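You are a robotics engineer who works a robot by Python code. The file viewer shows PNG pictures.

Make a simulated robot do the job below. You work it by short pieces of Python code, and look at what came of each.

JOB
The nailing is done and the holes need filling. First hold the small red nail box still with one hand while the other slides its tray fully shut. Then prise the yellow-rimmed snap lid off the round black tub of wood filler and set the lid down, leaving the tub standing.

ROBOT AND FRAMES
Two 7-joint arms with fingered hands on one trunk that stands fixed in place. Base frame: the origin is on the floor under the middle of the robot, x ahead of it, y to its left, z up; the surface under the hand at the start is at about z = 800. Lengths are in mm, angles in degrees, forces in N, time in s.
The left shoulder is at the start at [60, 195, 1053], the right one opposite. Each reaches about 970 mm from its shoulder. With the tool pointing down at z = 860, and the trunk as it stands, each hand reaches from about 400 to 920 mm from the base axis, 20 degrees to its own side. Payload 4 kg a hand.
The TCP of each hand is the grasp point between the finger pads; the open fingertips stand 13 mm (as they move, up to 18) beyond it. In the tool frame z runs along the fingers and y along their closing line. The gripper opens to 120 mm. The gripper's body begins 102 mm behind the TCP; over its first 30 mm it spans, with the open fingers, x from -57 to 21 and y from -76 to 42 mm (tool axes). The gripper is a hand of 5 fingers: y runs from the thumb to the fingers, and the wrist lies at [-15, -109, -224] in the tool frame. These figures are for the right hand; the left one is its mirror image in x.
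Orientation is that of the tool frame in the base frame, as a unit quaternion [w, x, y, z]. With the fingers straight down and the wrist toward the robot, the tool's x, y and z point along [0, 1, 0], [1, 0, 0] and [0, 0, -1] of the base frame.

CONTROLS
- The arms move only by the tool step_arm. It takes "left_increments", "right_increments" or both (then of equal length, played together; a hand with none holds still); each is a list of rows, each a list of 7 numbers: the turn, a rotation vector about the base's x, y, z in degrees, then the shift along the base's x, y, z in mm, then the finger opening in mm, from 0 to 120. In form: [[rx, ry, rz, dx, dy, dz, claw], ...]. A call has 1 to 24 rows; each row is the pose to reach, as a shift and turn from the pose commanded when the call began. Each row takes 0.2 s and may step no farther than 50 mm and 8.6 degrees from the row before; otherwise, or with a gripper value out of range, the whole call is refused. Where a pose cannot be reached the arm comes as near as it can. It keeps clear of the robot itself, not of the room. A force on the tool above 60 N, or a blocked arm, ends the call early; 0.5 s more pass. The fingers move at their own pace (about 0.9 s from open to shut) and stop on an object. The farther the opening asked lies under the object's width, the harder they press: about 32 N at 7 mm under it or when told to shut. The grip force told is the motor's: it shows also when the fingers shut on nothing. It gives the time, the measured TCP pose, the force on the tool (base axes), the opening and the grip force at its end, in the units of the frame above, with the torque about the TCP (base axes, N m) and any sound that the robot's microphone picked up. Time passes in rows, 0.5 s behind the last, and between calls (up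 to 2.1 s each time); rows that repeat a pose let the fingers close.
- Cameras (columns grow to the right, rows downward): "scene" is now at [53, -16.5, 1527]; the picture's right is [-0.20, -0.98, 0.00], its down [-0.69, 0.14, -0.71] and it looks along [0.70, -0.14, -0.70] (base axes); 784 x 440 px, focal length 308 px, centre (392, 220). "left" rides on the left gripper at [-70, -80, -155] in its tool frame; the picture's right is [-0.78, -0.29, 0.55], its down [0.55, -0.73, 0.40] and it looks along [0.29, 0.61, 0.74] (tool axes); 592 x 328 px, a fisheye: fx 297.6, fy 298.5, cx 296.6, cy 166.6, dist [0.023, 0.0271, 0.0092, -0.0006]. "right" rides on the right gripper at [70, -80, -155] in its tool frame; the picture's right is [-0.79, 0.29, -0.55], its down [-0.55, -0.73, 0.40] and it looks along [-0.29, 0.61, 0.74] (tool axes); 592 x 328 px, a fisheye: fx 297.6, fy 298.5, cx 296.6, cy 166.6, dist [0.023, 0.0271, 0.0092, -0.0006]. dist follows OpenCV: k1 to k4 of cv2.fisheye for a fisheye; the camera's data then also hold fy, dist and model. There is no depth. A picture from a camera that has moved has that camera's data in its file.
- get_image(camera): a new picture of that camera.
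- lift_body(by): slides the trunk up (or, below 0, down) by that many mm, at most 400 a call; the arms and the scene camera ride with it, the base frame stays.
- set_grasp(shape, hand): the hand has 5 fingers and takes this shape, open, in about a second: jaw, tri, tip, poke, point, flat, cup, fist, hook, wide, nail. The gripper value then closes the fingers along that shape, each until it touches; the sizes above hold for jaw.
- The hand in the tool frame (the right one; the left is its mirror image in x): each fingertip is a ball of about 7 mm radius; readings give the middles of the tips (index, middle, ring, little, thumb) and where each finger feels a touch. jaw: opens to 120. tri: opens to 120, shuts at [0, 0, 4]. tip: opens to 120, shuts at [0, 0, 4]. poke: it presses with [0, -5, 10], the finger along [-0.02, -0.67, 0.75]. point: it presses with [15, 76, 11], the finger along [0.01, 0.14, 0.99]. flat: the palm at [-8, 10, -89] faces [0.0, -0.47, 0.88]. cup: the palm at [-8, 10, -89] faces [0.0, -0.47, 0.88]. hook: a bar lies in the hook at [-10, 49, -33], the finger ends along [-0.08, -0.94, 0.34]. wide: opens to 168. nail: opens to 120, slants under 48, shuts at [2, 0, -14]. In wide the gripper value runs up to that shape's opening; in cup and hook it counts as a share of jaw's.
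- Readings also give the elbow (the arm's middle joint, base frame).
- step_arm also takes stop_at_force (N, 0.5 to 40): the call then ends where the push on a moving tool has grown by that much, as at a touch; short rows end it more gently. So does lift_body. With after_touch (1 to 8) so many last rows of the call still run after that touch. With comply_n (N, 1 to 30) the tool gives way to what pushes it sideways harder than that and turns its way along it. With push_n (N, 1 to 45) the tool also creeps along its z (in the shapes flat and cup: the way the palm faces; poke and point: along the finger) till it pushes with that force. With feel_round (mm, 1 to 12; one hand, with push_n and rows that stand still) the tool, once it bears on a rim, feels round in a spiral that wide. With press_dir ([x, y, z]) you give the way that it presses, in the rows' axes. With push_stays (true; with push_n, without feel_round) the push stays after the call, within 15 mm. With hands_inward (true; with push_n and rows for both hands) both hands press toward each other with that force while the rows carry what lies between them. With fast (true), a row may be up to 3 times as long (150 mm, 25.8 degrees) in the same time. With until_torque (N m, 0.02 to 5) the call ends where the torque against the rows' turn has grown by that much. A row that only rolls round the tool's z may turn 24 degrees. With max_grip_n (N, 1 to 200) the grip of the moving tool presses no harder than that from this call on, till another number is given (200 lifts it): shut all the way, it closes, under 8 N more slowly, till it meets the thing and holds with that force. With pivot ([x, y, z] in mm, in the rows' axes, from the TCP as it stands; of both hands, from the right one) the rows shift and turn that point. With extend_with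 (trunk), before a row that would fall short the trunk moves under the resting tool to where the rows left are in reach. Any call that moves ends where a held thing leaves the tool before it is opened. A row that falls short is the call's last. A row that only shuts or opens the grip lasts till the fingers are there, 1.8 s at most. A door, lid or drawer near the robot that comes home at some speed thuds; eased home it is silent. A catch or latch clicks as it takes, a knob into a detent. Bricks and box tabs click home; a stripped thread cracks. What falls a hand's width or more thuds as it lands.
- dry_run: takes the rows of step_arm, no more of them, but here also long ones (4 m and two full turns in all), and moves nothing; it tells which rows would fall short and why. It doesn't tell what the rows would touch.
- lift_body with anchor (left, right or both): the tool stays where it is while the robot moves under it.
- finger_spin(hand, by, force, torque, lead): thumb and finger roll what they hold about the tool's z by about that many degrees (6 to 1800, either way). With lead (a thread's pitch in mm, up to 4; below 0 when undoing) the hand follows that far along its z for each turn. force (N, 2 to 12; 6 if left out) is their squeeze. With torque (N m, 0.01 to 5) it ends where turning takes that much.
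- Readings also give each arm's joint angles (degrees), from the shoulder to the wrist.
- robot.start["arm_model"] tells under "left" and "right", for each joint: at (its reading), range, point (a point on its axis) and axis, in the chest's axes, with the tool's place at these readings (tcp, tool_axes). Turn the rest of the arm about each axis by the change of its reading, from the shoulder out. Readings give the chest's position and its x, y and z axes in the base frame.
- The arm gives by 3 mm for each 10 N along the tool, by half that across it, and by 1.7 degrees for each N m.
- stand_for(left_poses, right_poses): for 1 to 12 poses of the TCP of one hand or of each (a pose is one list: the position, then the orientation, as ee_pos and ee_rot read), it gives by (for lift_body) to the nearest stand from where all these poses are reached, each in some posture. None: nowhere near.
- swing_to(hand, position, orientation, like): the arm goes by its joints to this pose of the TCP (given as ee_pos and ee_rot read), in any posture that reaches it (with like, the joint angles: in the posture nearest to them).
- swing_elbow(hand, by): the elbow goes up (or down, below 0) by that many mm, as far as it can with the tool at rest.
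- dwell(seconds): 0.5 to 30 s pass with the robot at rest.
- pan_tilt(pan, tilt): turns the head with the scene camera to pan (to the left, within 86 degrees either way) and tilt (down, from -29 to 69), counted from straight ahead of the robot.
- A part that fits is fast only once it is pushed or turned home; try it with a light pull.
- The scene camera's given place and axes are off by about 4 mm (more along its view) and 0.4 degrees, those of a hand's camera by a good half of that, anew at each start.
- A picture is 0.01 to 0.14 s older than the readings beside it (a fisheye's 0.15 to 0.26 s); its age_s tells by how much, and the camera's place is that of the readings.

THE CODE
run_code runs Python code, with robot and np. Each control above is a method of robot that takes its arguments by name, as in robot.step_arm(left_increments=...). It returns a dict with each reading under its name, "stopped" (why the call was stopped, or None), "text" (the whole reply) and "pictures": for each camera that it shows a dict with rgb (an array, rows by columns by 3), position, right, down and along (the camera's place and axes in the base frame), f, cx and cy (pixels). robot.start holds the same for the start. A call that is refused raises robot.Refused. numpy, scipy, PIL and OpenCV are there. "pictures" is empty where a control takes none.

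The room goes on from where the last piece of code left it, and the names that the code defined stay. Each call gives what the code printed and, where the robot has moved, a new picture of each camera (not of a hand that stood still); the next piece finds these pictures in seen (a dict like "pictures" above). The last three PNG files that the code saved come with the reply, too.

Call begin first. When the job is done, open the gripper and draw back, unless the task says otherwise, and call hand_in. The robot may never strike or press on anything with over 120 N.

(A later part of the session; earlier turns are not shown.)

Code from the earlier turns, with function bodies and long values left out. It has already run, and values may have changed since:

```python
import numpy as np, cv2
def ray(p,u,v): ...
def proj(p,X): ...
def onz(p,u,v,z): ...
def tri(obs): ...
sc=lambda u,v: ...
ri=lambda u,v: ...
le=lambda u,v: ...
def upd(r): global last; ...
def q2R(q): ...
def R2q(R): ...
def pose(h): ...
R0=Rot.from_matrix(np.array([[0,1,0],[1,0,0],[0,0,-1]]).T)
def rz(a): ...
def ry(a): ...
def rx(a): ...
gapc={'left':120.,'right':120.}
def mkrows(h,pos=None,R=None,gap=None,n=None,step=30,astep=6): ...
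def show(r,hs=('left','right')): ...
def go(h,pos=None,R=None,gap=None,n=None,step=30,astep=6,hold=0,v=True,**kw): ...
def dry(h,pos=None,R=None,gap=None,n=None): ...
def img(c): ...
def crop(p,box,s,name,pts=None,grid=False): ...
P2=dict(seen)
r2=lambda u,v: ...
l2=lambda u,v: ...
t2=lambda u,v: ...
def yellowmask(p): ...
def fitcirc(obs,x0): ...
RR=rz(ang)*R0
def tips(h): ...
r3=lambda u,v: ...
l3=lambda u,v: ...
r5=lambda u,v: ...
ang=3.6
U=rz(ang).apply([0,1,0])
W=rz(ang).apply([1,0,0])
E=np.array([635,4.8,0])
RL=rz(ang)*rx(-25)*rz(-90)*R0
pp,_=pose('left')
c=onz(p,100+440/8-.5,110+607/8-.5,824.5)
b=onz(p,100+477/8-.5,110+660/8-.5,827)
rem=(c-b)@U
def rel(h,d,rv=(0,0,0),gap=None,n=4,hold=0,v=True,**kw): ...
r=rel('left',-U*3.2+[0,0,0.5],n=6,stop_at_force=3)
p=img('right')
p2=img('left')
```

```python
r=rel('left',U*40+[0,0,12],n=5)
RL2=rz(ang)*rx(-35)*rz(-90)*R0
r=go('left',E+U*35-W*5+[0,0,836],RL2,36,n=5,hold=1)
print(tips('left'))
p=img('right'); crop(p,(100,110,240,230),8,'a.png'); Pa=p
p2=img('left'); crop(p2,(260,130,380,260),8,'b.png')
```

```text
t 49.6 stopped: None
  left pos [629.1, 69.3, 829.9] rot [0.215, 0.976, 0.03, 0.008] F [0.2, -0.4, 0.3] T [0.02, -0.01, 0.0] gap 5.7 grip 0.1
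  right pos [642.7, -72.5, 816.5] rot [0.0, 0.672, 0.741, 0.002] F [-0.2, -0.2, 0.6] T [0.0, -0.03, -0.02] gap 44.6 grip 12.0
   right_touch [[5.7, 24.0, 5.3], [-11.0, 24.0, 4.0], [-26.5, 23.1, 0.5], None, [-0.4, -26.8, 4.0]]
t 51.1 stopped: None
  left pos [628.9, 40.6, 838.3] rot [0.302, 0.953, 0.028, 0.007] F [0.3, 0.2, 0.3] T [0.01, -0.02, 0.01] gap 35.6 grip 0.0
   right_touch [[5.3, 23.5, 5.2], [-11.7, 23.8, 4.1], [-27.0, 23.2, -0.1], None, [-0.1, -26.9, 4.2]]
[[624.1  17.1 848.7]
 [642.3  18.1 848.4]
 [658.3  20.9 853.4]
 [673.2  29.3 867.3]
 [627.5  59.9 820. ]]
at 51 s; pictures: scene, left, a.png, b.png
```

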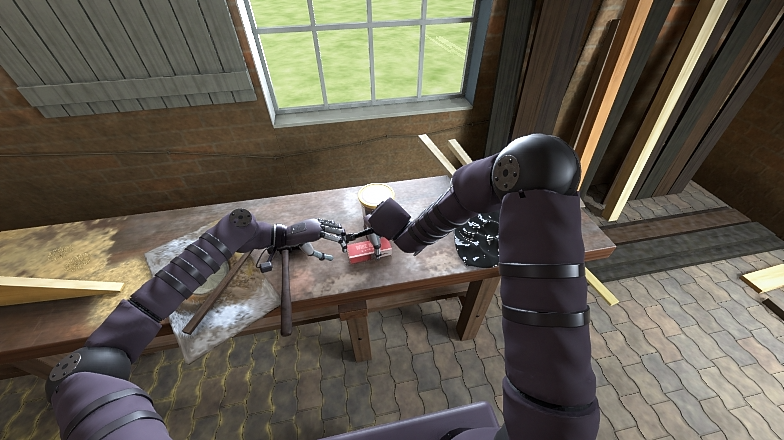

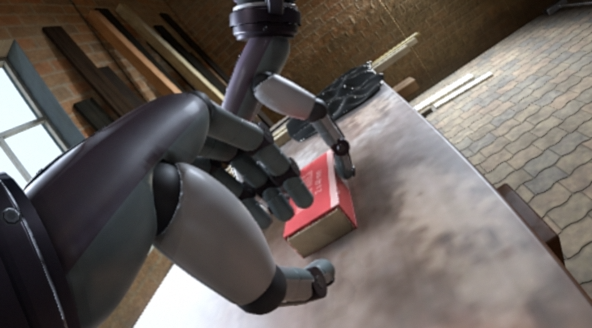

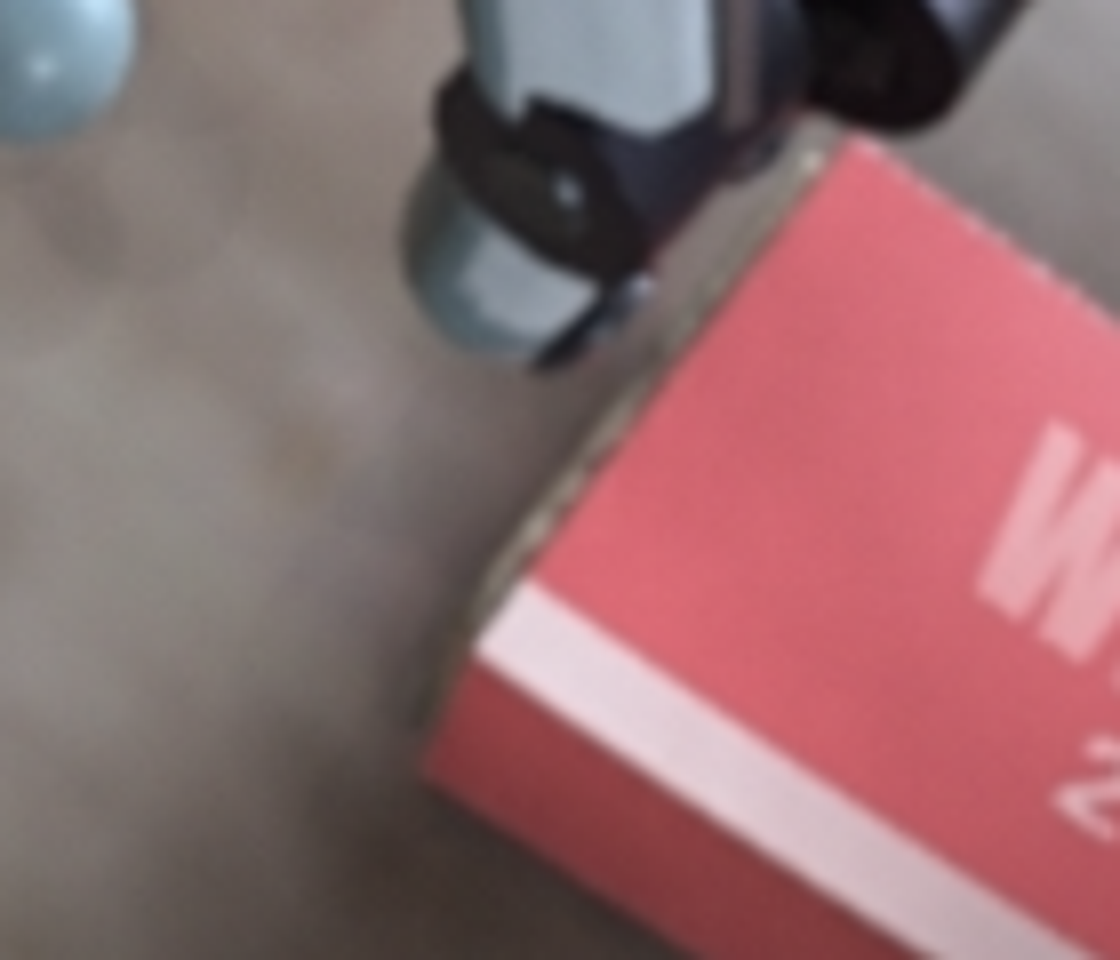

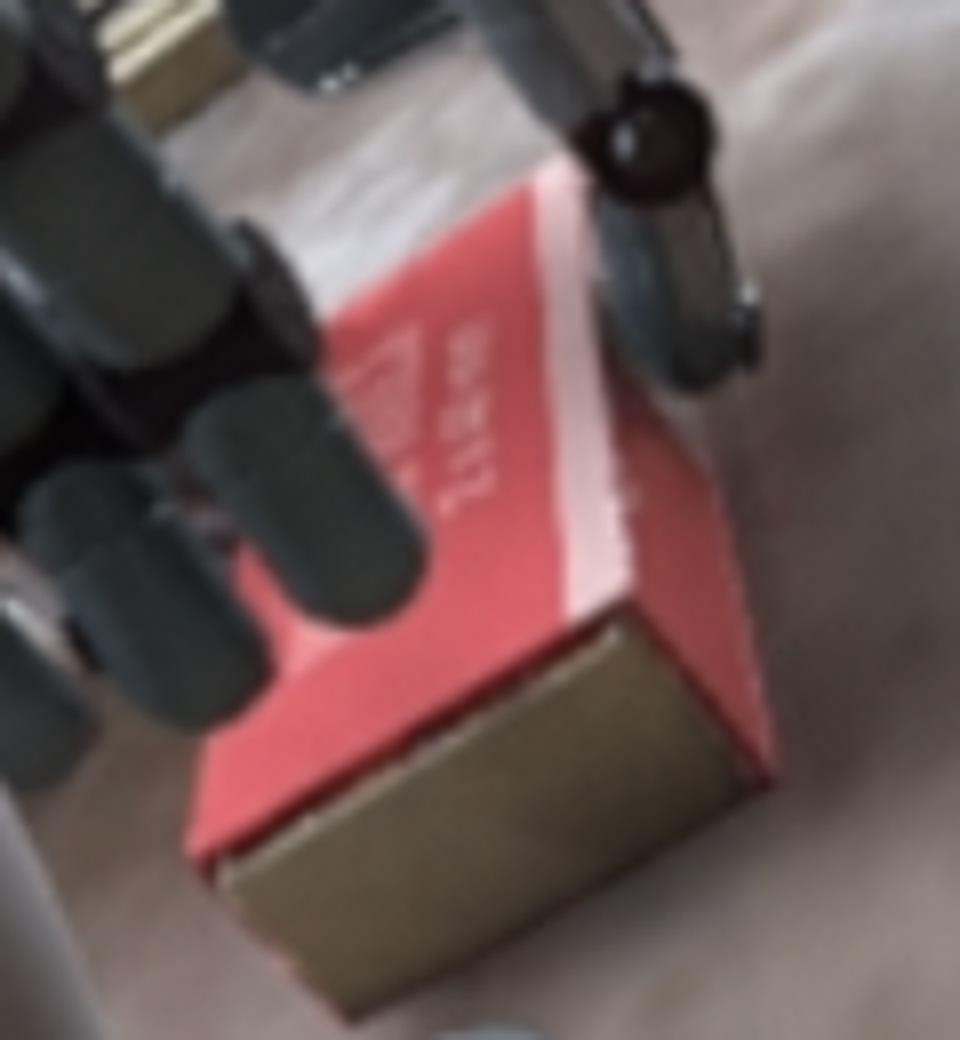

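```python
t=tips('left')[4]; tgt=np.array([630,19,815.])
r=rel('left',tgt-t,n=10,stop_at_force=2.5)
print(tips('left'))
for i in range(6):
    if 'left_touch' in r: break
    r=rel('left',-U*1.0,n=2,v=False,stop_at_force=2.5); print(tips('left')[4],r['left_ft_force'],r.get('left_touch'))
p=img('right'); crop(p,(100,110,240,230),8,'a.png')
p2=img('left'); crop(p2,(260,180,380,310),8,'b.png')
```

```text
t 53.6 stopped: None
  left pos [629.3, -2.5, 833.7] rot [0.302, 0.953, 0.028, 0.007] F [0.6, 0.1, -0.2] T [0.01, 0.02, 0.01] gap 35.6 grip 0.1
  right pos [642.8, -72.8, 816.4] rot [0.0, 0.672, 0.741, 0.002] F [0.0, 0.6, 0.2] T [0.01, 0.02, 0.02] gap 44.7 grip 12.2
   right_touch [[6.4, 24.0, 5.0], [-9.4, 22.9, 5.1], [-27.5, 23.0, -0.3], None, [1.6, -27.2, 3.0]]
[[624.5 -26.  844.1]
 [642.7 -25.  843.8]
 [658.7 -22.2 848.8]
 [673.6 -13.8 862.7]
 [627.9  16.8 815.4]]
[627.2  16.2 813.9] [0.6, -0.1, 0.0] None
[628.8  14.6 813.4] [0.3, 0.2, 0.2] [None, None, None, None, [-0.3, -19.9, 7.7]]
at 55 s; pictures: scene, left, a.png, b.png
```

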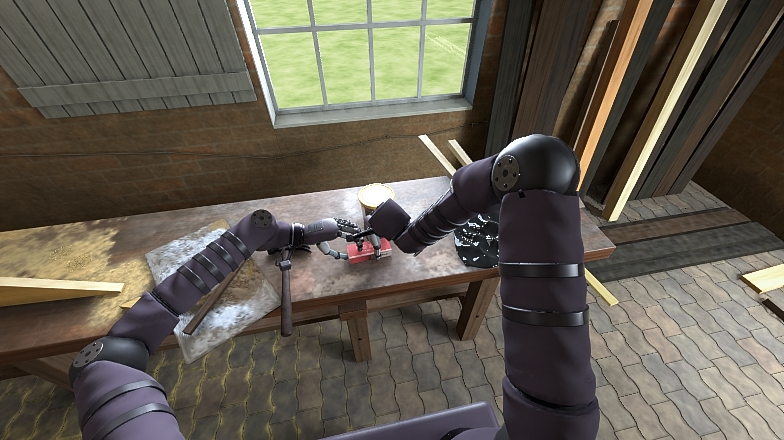

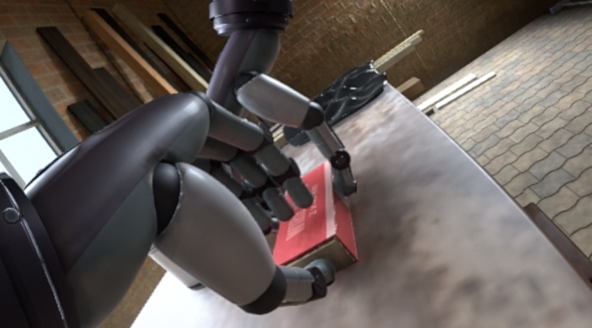

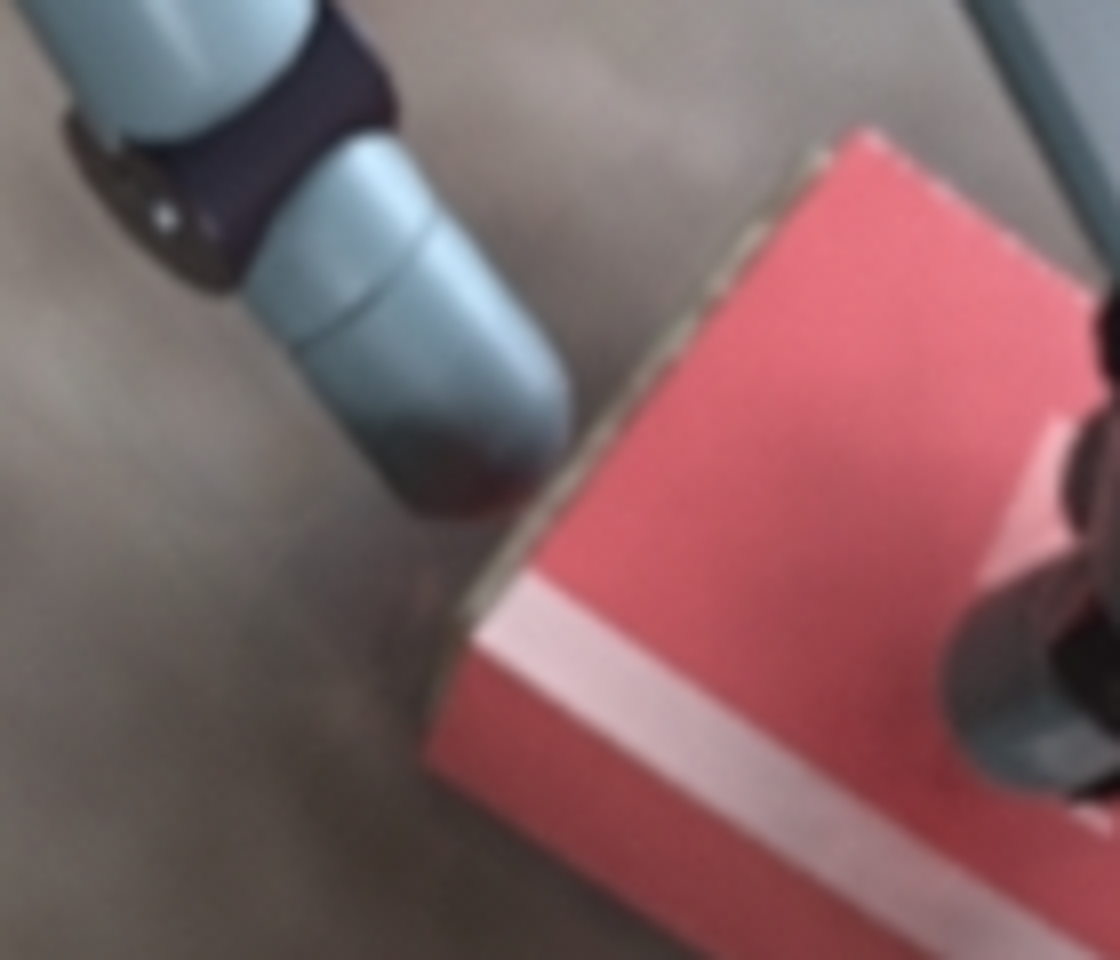

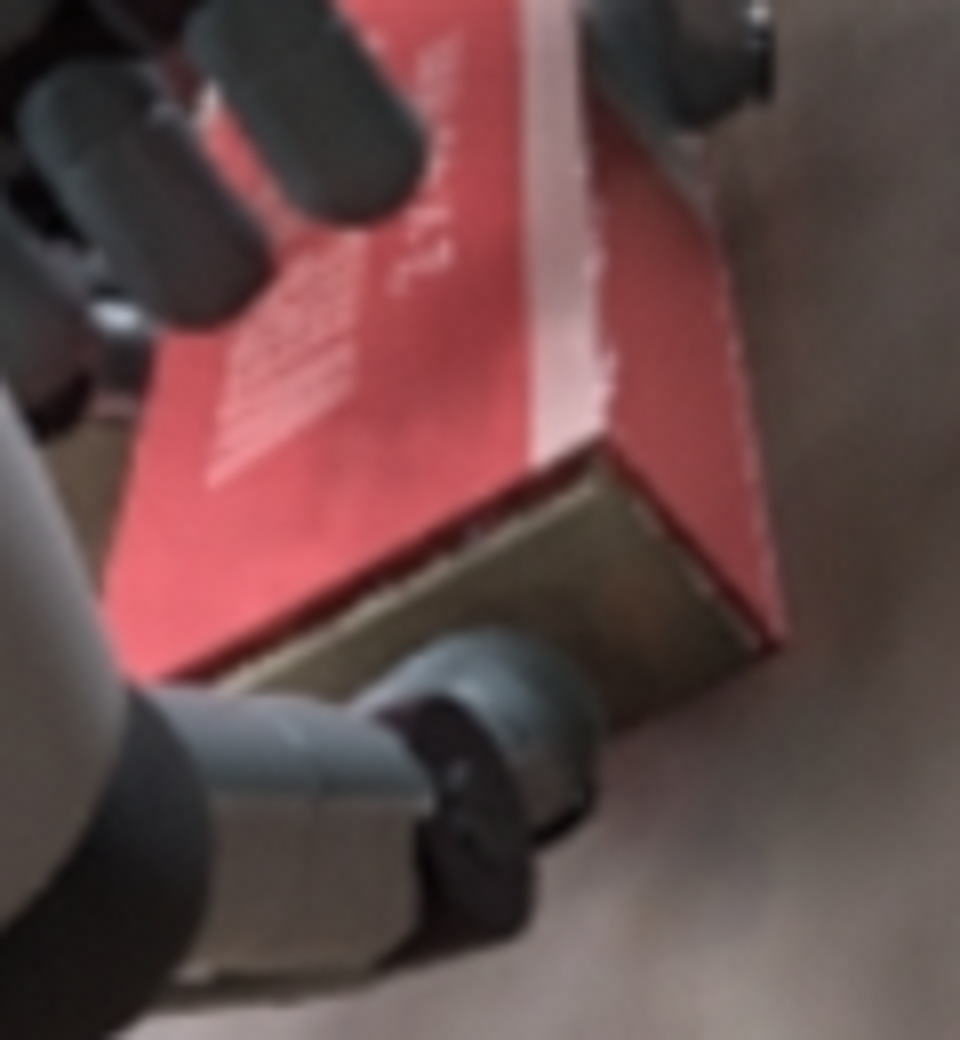

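```python
r=rel('left',-U*1.6,n=4,stop_at_force=2.5); print(tips('left')[4])
p=img('right'); crop(p,(100,110,240,230),8,'a.png')
p2=img('left'); crop(p2,(260,180,380,310),8,'b.png')
```

```text
t 56.0 stopped: None
  left pos [630.3, -6.9, 832.4] rot [0.302, 0.953, 0.028, 0.007] F [-0.3, 0.4, 0.6] T [-0.02, -0.02, 0.01] gap 35.3 grip 0.0
  right pos [642.8, -72.8, 816.5] rot [0.0, 0.672, 0.741, 0.002] F [0.0, -0.9, -0.2] T [0.01, 0.02, -0.04] gap 44.7 grip 12.4
   left_touch [None, None, None, None, [0.2, -19.9, 7.7]]
   right_touch [[6.2, 23.9, 4.9], [-10.4, 23.2, 4.1], [-26.6, 23.1, -0.2], None, [0.9, -27.3, 3.8]]
[628.9  12.4 814.1]
at 56 s; pictures: scene, a.png, b.png
```

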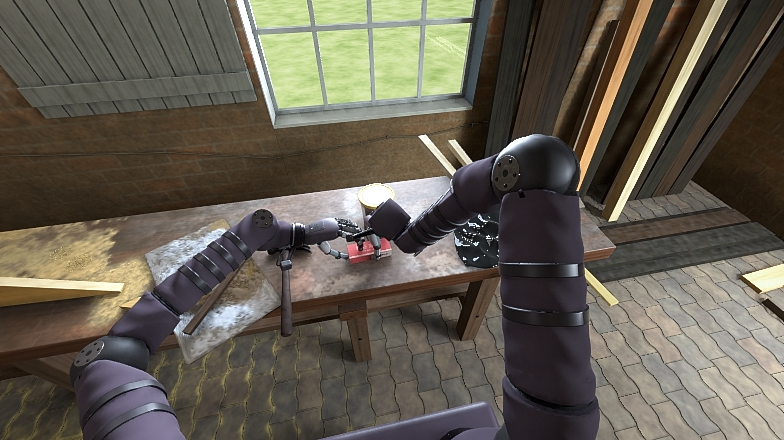

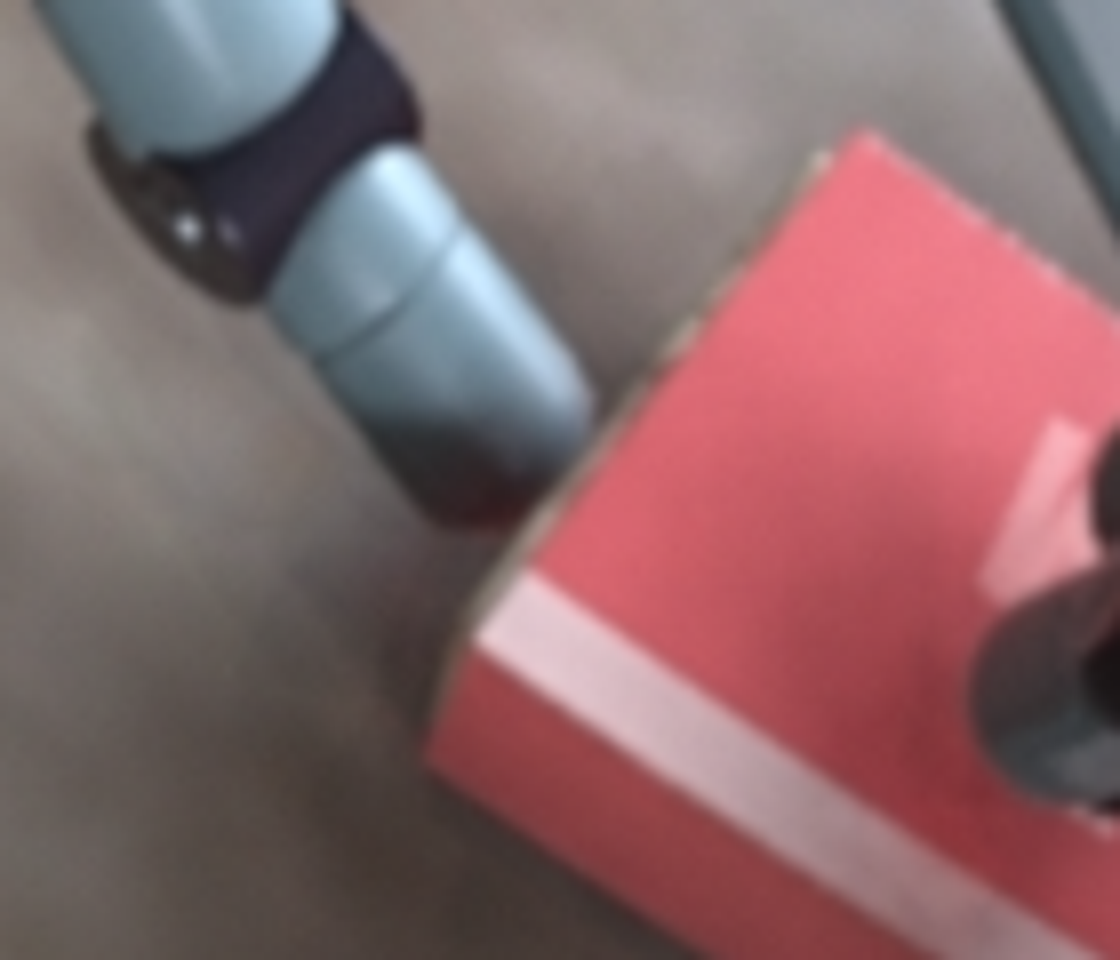

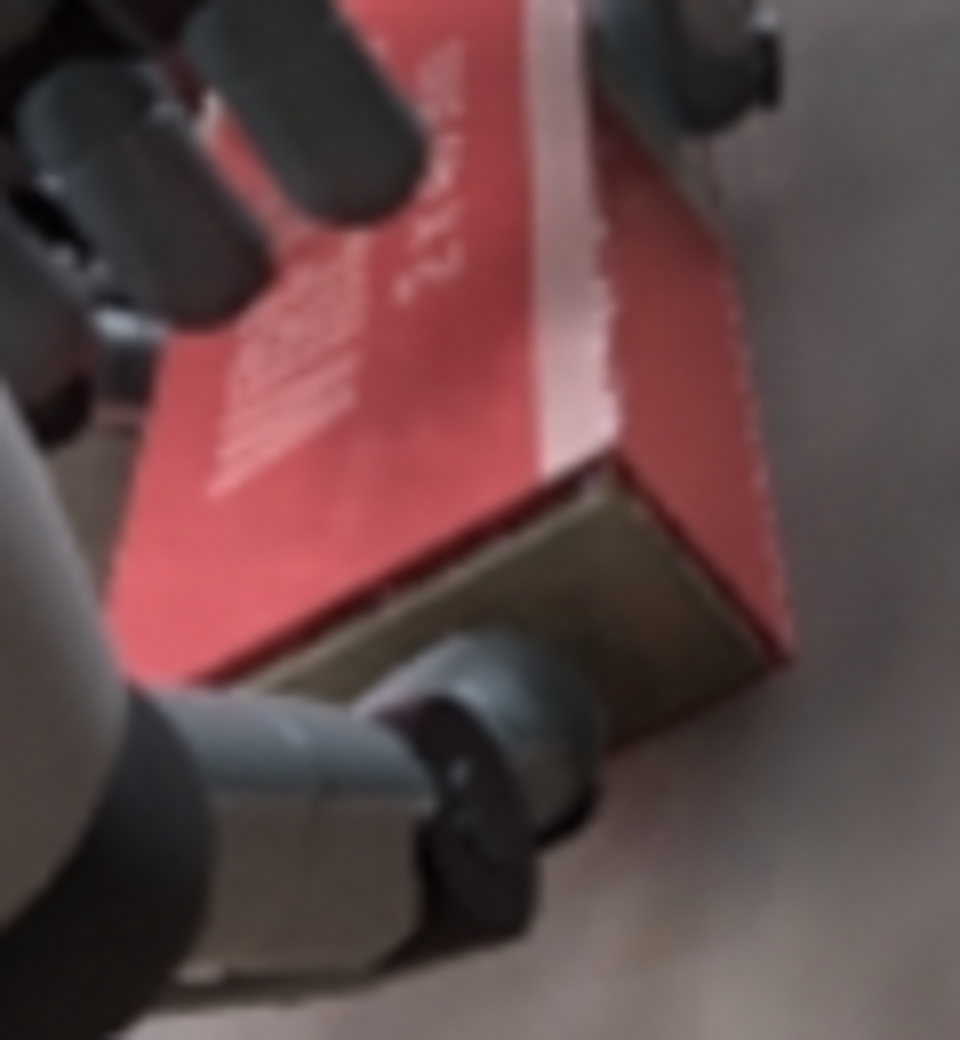

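```python
r=rel('left',-U*1.2,n=3,hold=2,stop_at_force=3); print(tips('left')[4])
p=img('right'); crop(p,(100,110,240,230),8,'a.png')
p2=img('left'); crop(p2,(260,180,380,310),8,'b.png')
```

```text
t 57.1 stopped: None
  left pos [629.7, -6.4, 832.4] rot [0.302, 0.953, 0.028, 0.007] F [-0.5, 0.6, -0.8] T [-0.04, 0.0, 0.01] gap 35.9 grip 0.0
  right pos [642.7, -72.7, 816.5] rot [0.0, 0.672, 0.741, 0.002] F [-0.1, -0.6, 0.7] T [0.02, 0.01, 0.04] gap 44.6 grip 11.9
   left_mean force [-0.22, 0.2, 0.31]
   right_mean force [-0.04, -0.41, -0.45]
   right_touch [[6.3, 24.2, 4.8], [-10.3, 24.1, 3.6], [-27.1, 23.8, 0.1], None, [0.5, -26.6, 4.0]]
[628.3  12.9 814.1]
at 57 s; pictures: scene, a.png, b.png
```

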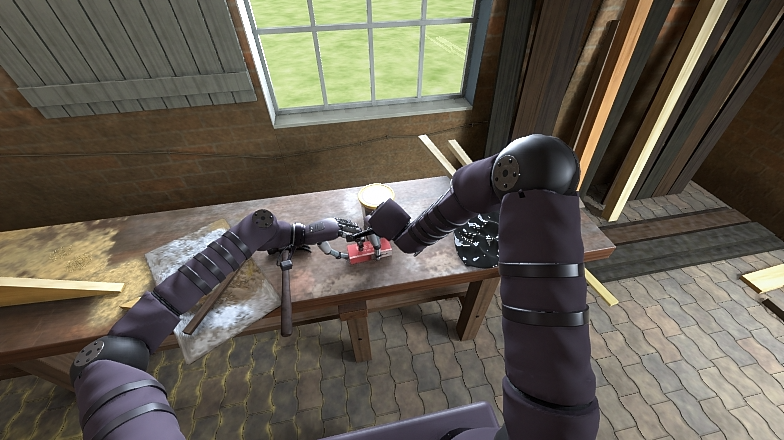

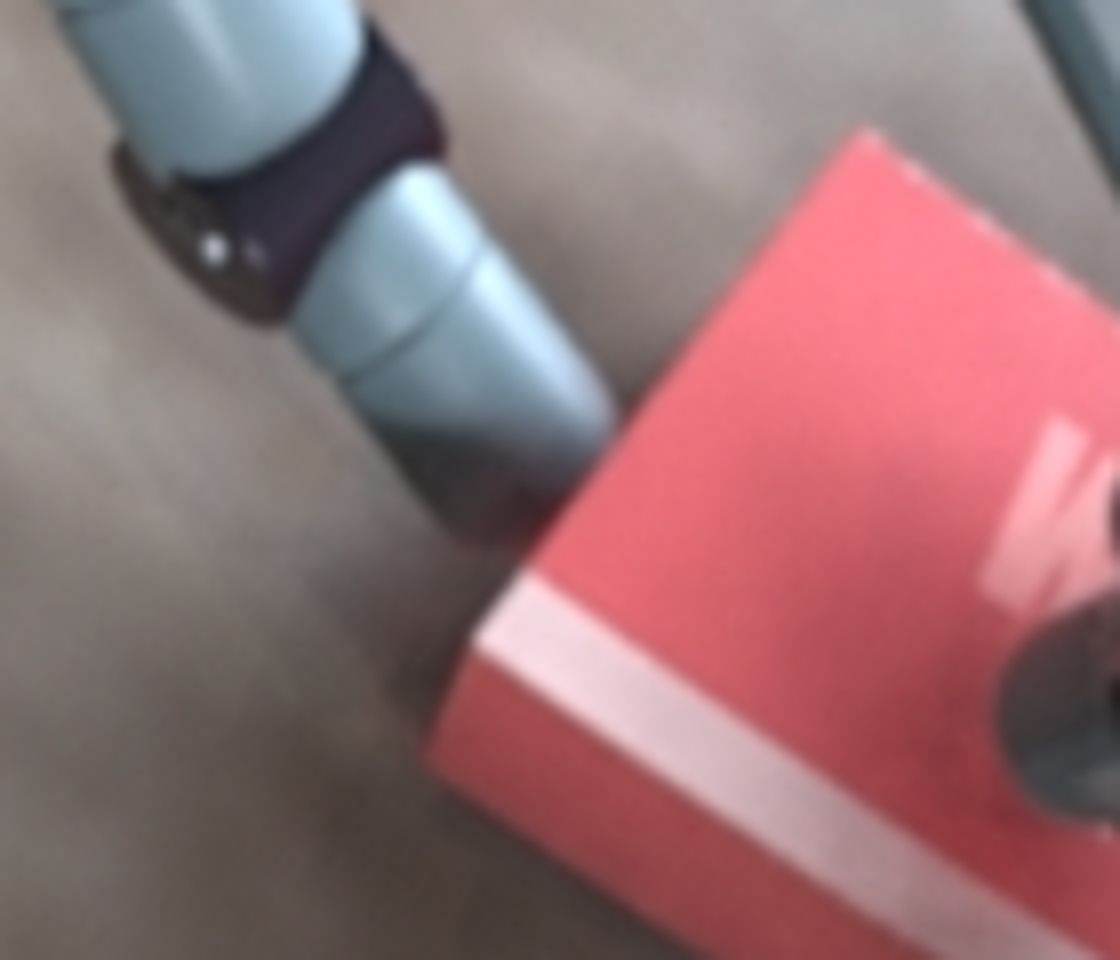

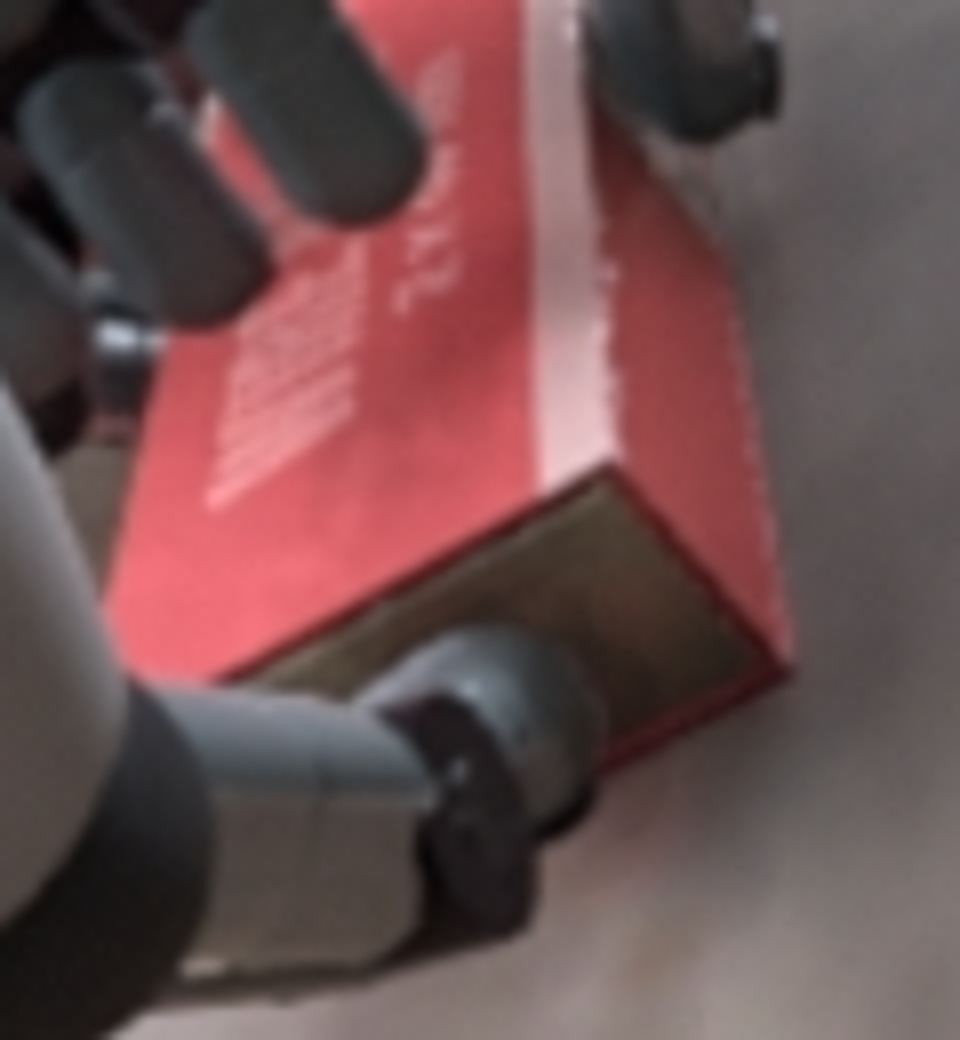

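```python
r=rel('left',U*45+[0,0,4],n=6,hold=2)
p2=img('left'); crop(p2,(270,180,370,270),10,'b.png'); Pb=p2
```

```text
t 58.8 stopped: None
  left pos [628.0, 36.7, 835.5] rot [0.302, 0.953, 0.028, 0.007] F [-0.4, -0.1, -0.6] T [0.0, -0.02, 0.0] gap 35.9 grip 0.1
  right pos [642.7, -72.5, 816.5] rot [0.0, 0.672, 0.741, 0.002] F [-0.2, -0.1, -0.4] T [-0.01, -0.03, 0.01] gap 44.6 grip 11.8
   left_mean force [-0.3, 0.01, -0.11]
   right_mean force [0.28, -0.2, -0.05]
   right_touch [[5.9, 24.0, 5.2], [-9.8, 23.8, 4.1], [-27.2, 22.9, 0.0], None, [0.0, -26.6, 3.2]]
at 59 s; pictures: scene, left, b.png
```

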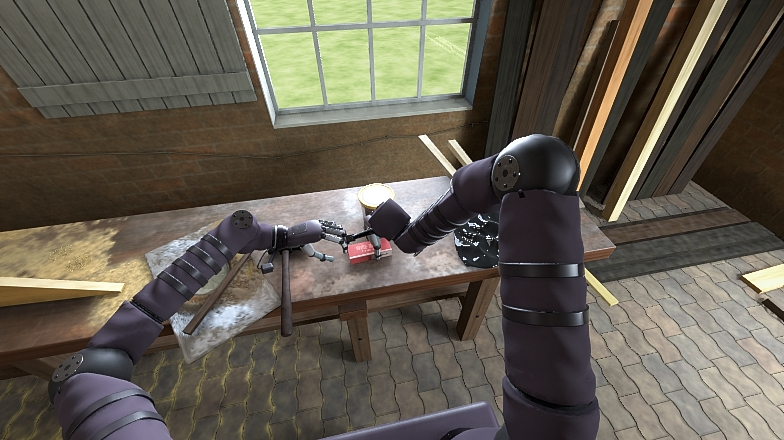

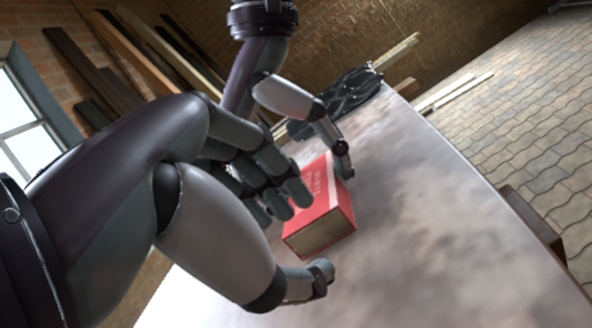

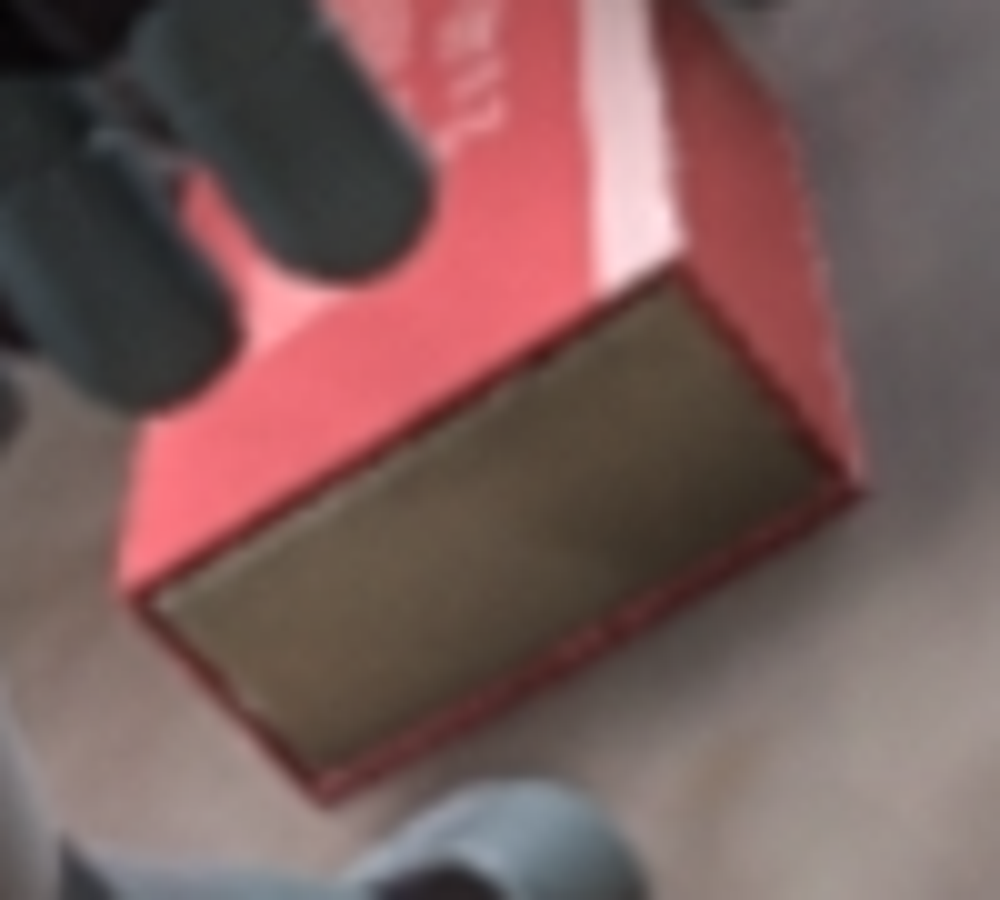

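```python
r=go('left',[620,130,950],RL2,36,step=25)
r=rel('right',[0,0,0],gap=70,n=4,v=False)
r=rel('right',[0,0,110],gap=70,n=8)
r=go('right',[650,-230,960],RR,70,hold=2)
p=img('right'); crop(p,(0,60,300,300),4,'a.png'); P6=p
```

```text
t 60.6 stopped: None
  left pos [620.1, 131.7, 952.2] rot [0.303, 0.952, 0.028, 0.008] F [-0.4, 0.6, 0.7] T [-0.02, 0.0, 0.02] gap 35.9 grip 0.0
   right_touch [[6.3, 23.5, 4.6], [-10.0, 24.1, 3.6], [-26.9, 23.4, 0.2], None, [0.1, -27.2, 4.2]]
t 64.2 stopped: None
  left pos [620.1, 131.7, 952.1] rot [0.303, 0.953, 0.028, 0.007] F [-0.2, 0.3, -0.1] T [-0.02, 0.01, 0.0] gap 35.9 grip 0.1
  right pos [641.8, -71.3, 927.1] rot [0.002, 0.671, 0.741, -0.001] F [0.2, -0.1, 0.0] T [-0.01, 0.03, 0.01] gap 70.6 grip 0.0
t 66.0 stopped: None
  right pos [649.6, -231.6, 960.3] rot [0.0, 0.674, 0.738, 0.001] F [0.1, 0.0, 0.8] T [0.01, 0.01, 0.01] gap 70.6 grip 0.0
   left_mean force [-0.48, 0.33, 0.0]
   right_mean force [-0.08, -0.21, -0.03]
at 66 s; pictures: scene, right, left, a.png
```

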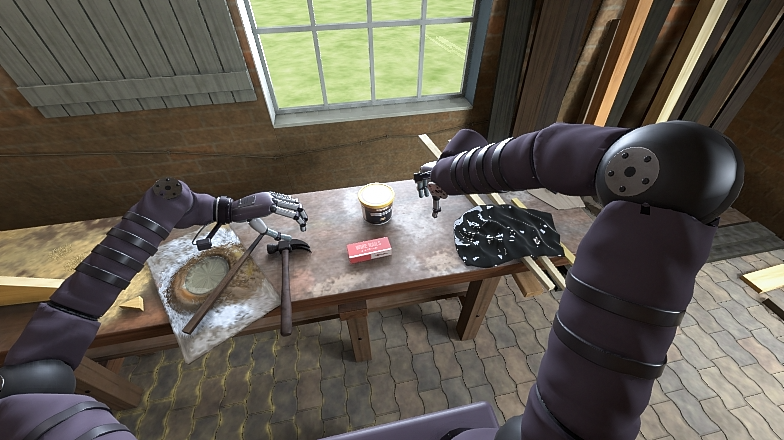

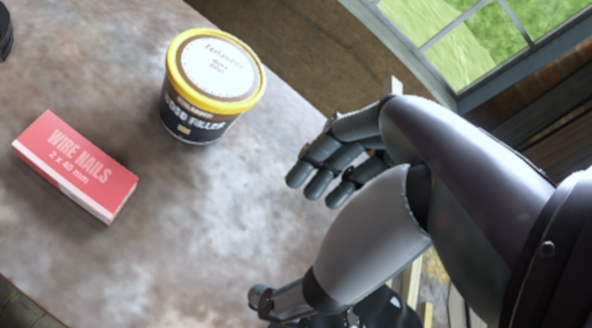

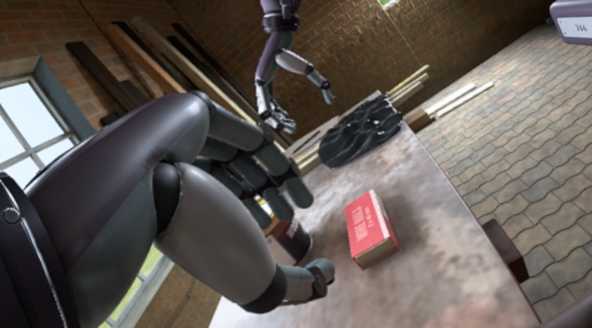

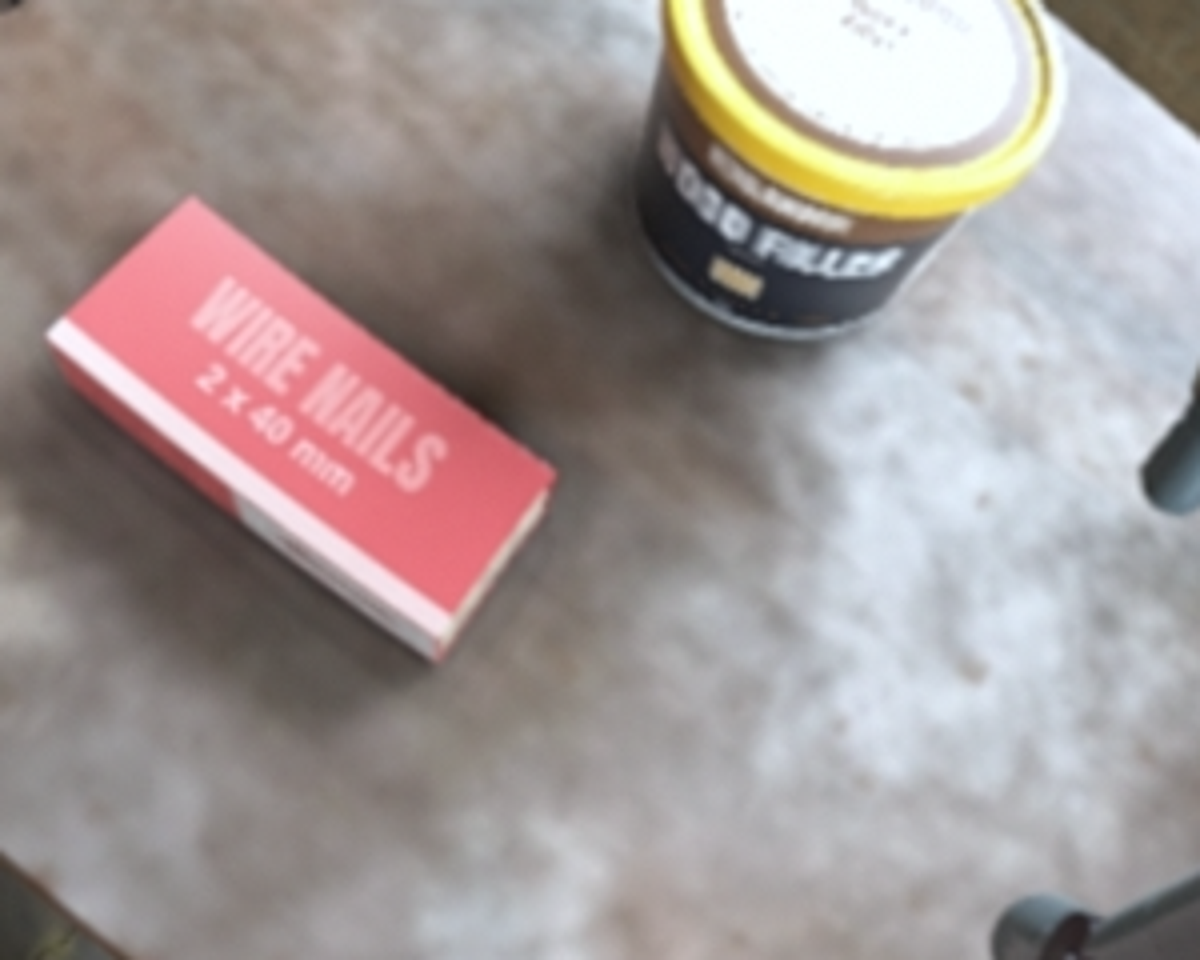

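```python
print(onz(P6,556/4-.5,60+470/4-.5,827),onz(P6,442/4-.5,60+635/4-.5,827),onz(P6,192/4-.5,60+196/4-.5,827),onz(P6,46/4-.5,60+338/4-.5,827))
r=go('right',[640,-188,900],RR,70,step=20)
r=go('right',[640,-188,835],RR,70,step=15,hold=3)
p=img('right'); P7=p; print(p['position']); crop(p,(100,110,240,230),8,'a.png'); crop(p,(170,0,380,150),5,'b.png')
```

```text
[ 672.7 -115.7  827. ] [ 622.  -120.2  827. ] [663.8   7.9 827. ] [611.9   3.7 827. ]
t 67.5 stopped: None
  right pos [641.0, -186.7, 900.2] rot [-0.002, 0.674, 0.739, 0.0] F [0.2, 0.1, -0.5] T [0.04, -0.03, -0.01] gap 70.6 grip 0.0
t 69.3 stopped: None
  right pos [640.6, -188.8, 834.1] rot [-0.002, 0.674, 0.739, 0.0] F [-0.4, -0.7, 0.3] T [-0.02, 0.01, 0.01] gap 70.6 grip 0.0
   left_mean force [0.24, -0.05, 0.4]
   right_mean force [-0.08, 0.1, 0.15]
[ 555.7 -125.   988.7]
at 69 s; pictures: scene, right, a.png, b.png
```

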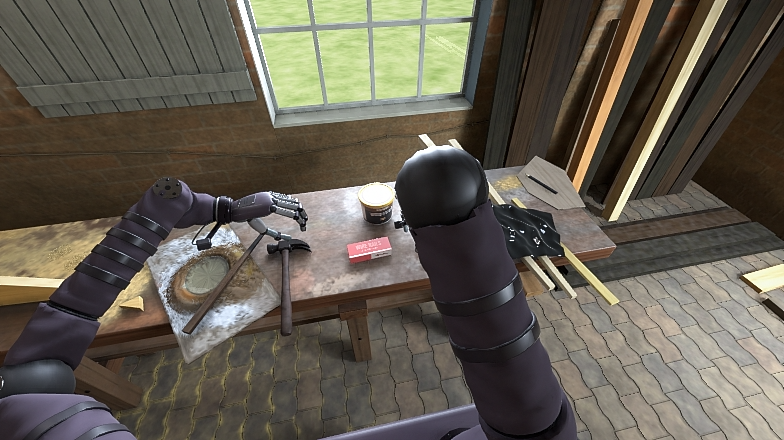

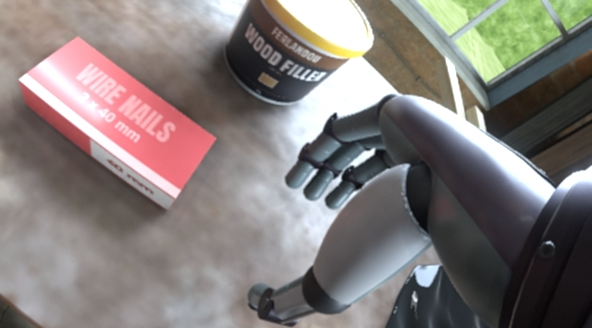

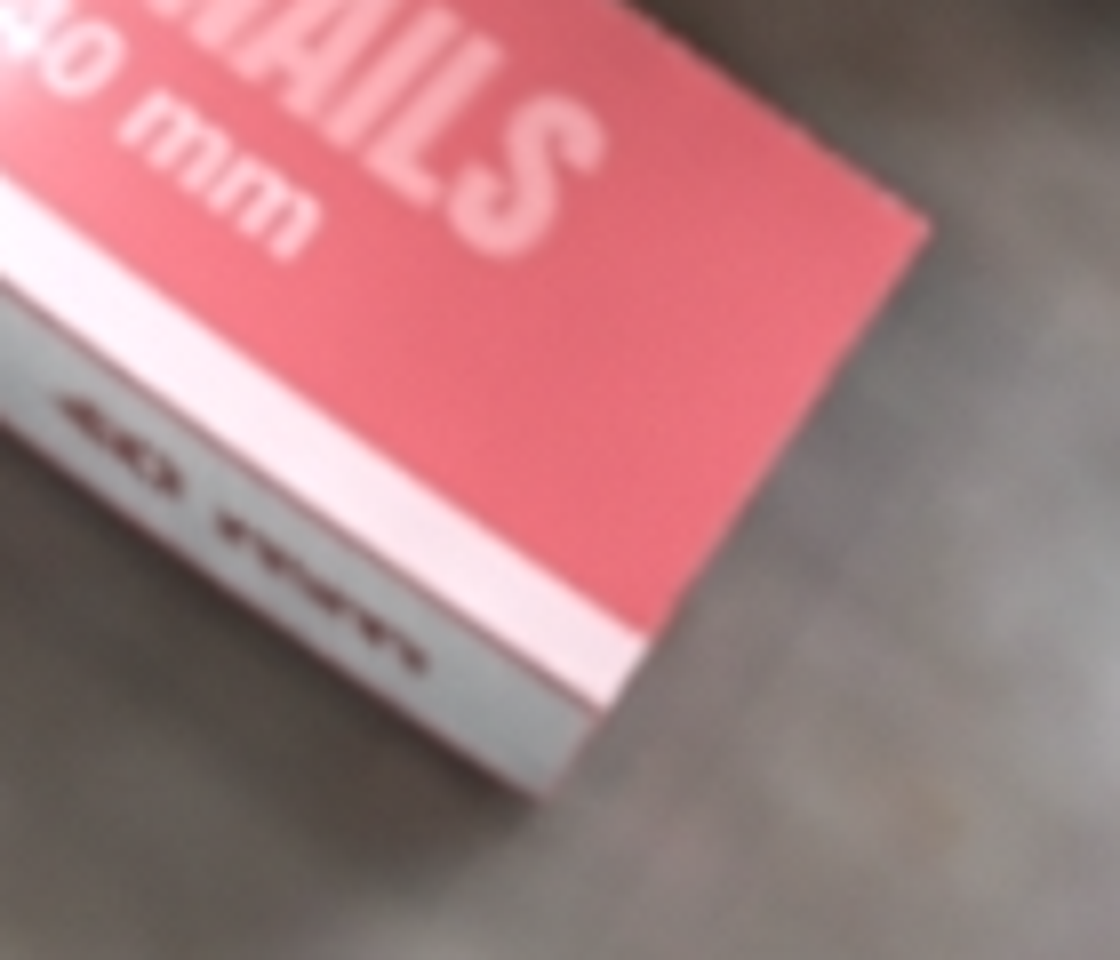

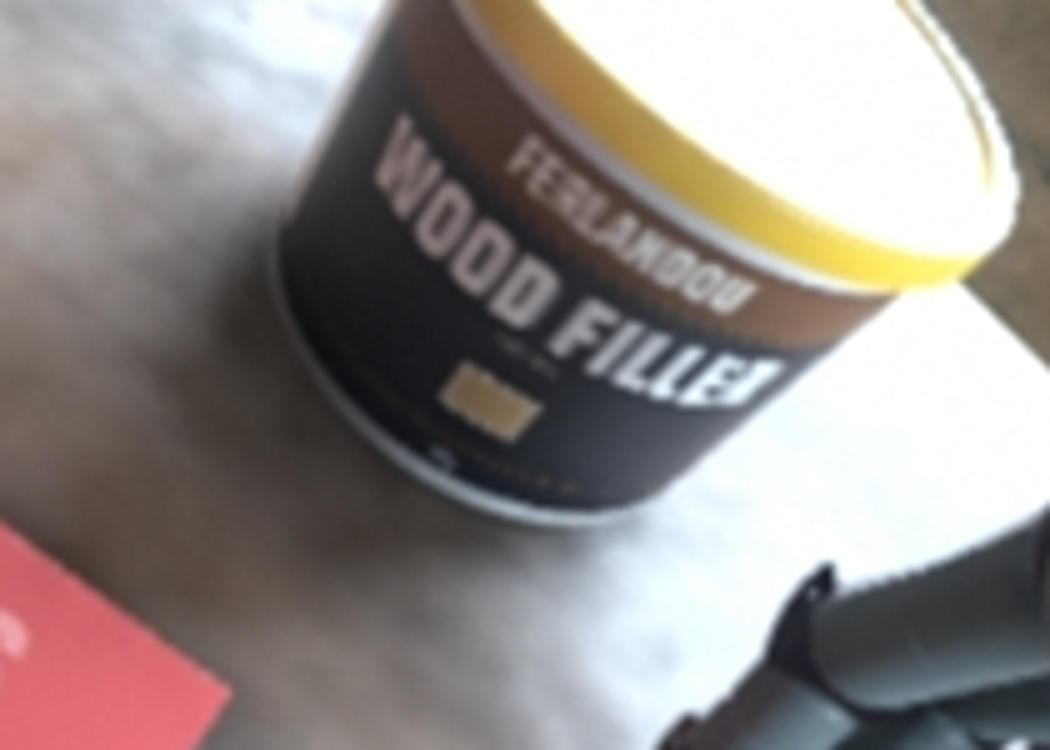

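```python
def circ(c,r,z,n=72):
    a=np.linspace(0,2*np.pi,n,endpoint=False); return np.c_[c[0]+r*np.cos(a),c[1]+r*np.sin(a),np.full(n,z)]
r7=lambda u,v:(P7,170+u/5-.5,v/5-.5)
r6=lambda u,v:(P6,u/4-.5,60+v/4-.5)
bot=[r7(*a) for a in [(270,270),(300,360),(370,450),(470,510),(570,528),(650,503)]]+[r6(*a) for a in [(640,215),(690,300),(790,340),(860,322)]]+[l2(*a) for a in [(190,362),(260,379),(330,368),(390,335)]]+[t2(*a) for a in [(160,775),(240,835),(330,853),(400,840)]]
print('bottom',fitcirc(bot,[798,-106,800,50]))
sk=[r7(*a) for a in [(462,0),(540,100),(650,190),(780,262),(900,292),(960,278)]]+[r6(*a) for a in [(668,40),(720,140),(810,195),(900,220),(980,200)]]+[l2(*a) for a in [(110,218),(200,248),(300,232),(380,180)]]+[t2(*a) for a in [(130,600),(220,710),(330,770),(450,792)]]
print('skirt bottom',fitcirc(sk,[798,-106,885,57]))
C=np.array([796,-106.])
crop(P7,(170,0,390,150),5,'a.png',pts=np.r_[circ(C,48,801),circ(C,57,884),circ(C,57,895)])
crop(P6,(140,10,290,160),6,'b.png',pts=np.r_[circ(C,48,801),circ(C,57,884),circ(C,57,895)])
crop(P2['left'],(380,0,500,110),7,'c.png',pts=np.r_[circ(C,48,801),circ(C,57,884),circ(C,57,895)])
```

```text
bottom (array([ 797. , -106.6,  800. ,   47.5]), np.float64(2.711507861488556))
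skirt bottom (array([ 797.6, -106.1,  880.3,   55.4]), np.float64(3.800647569602056))
at 69 s; pictures: a.png, b.png, c.png
```

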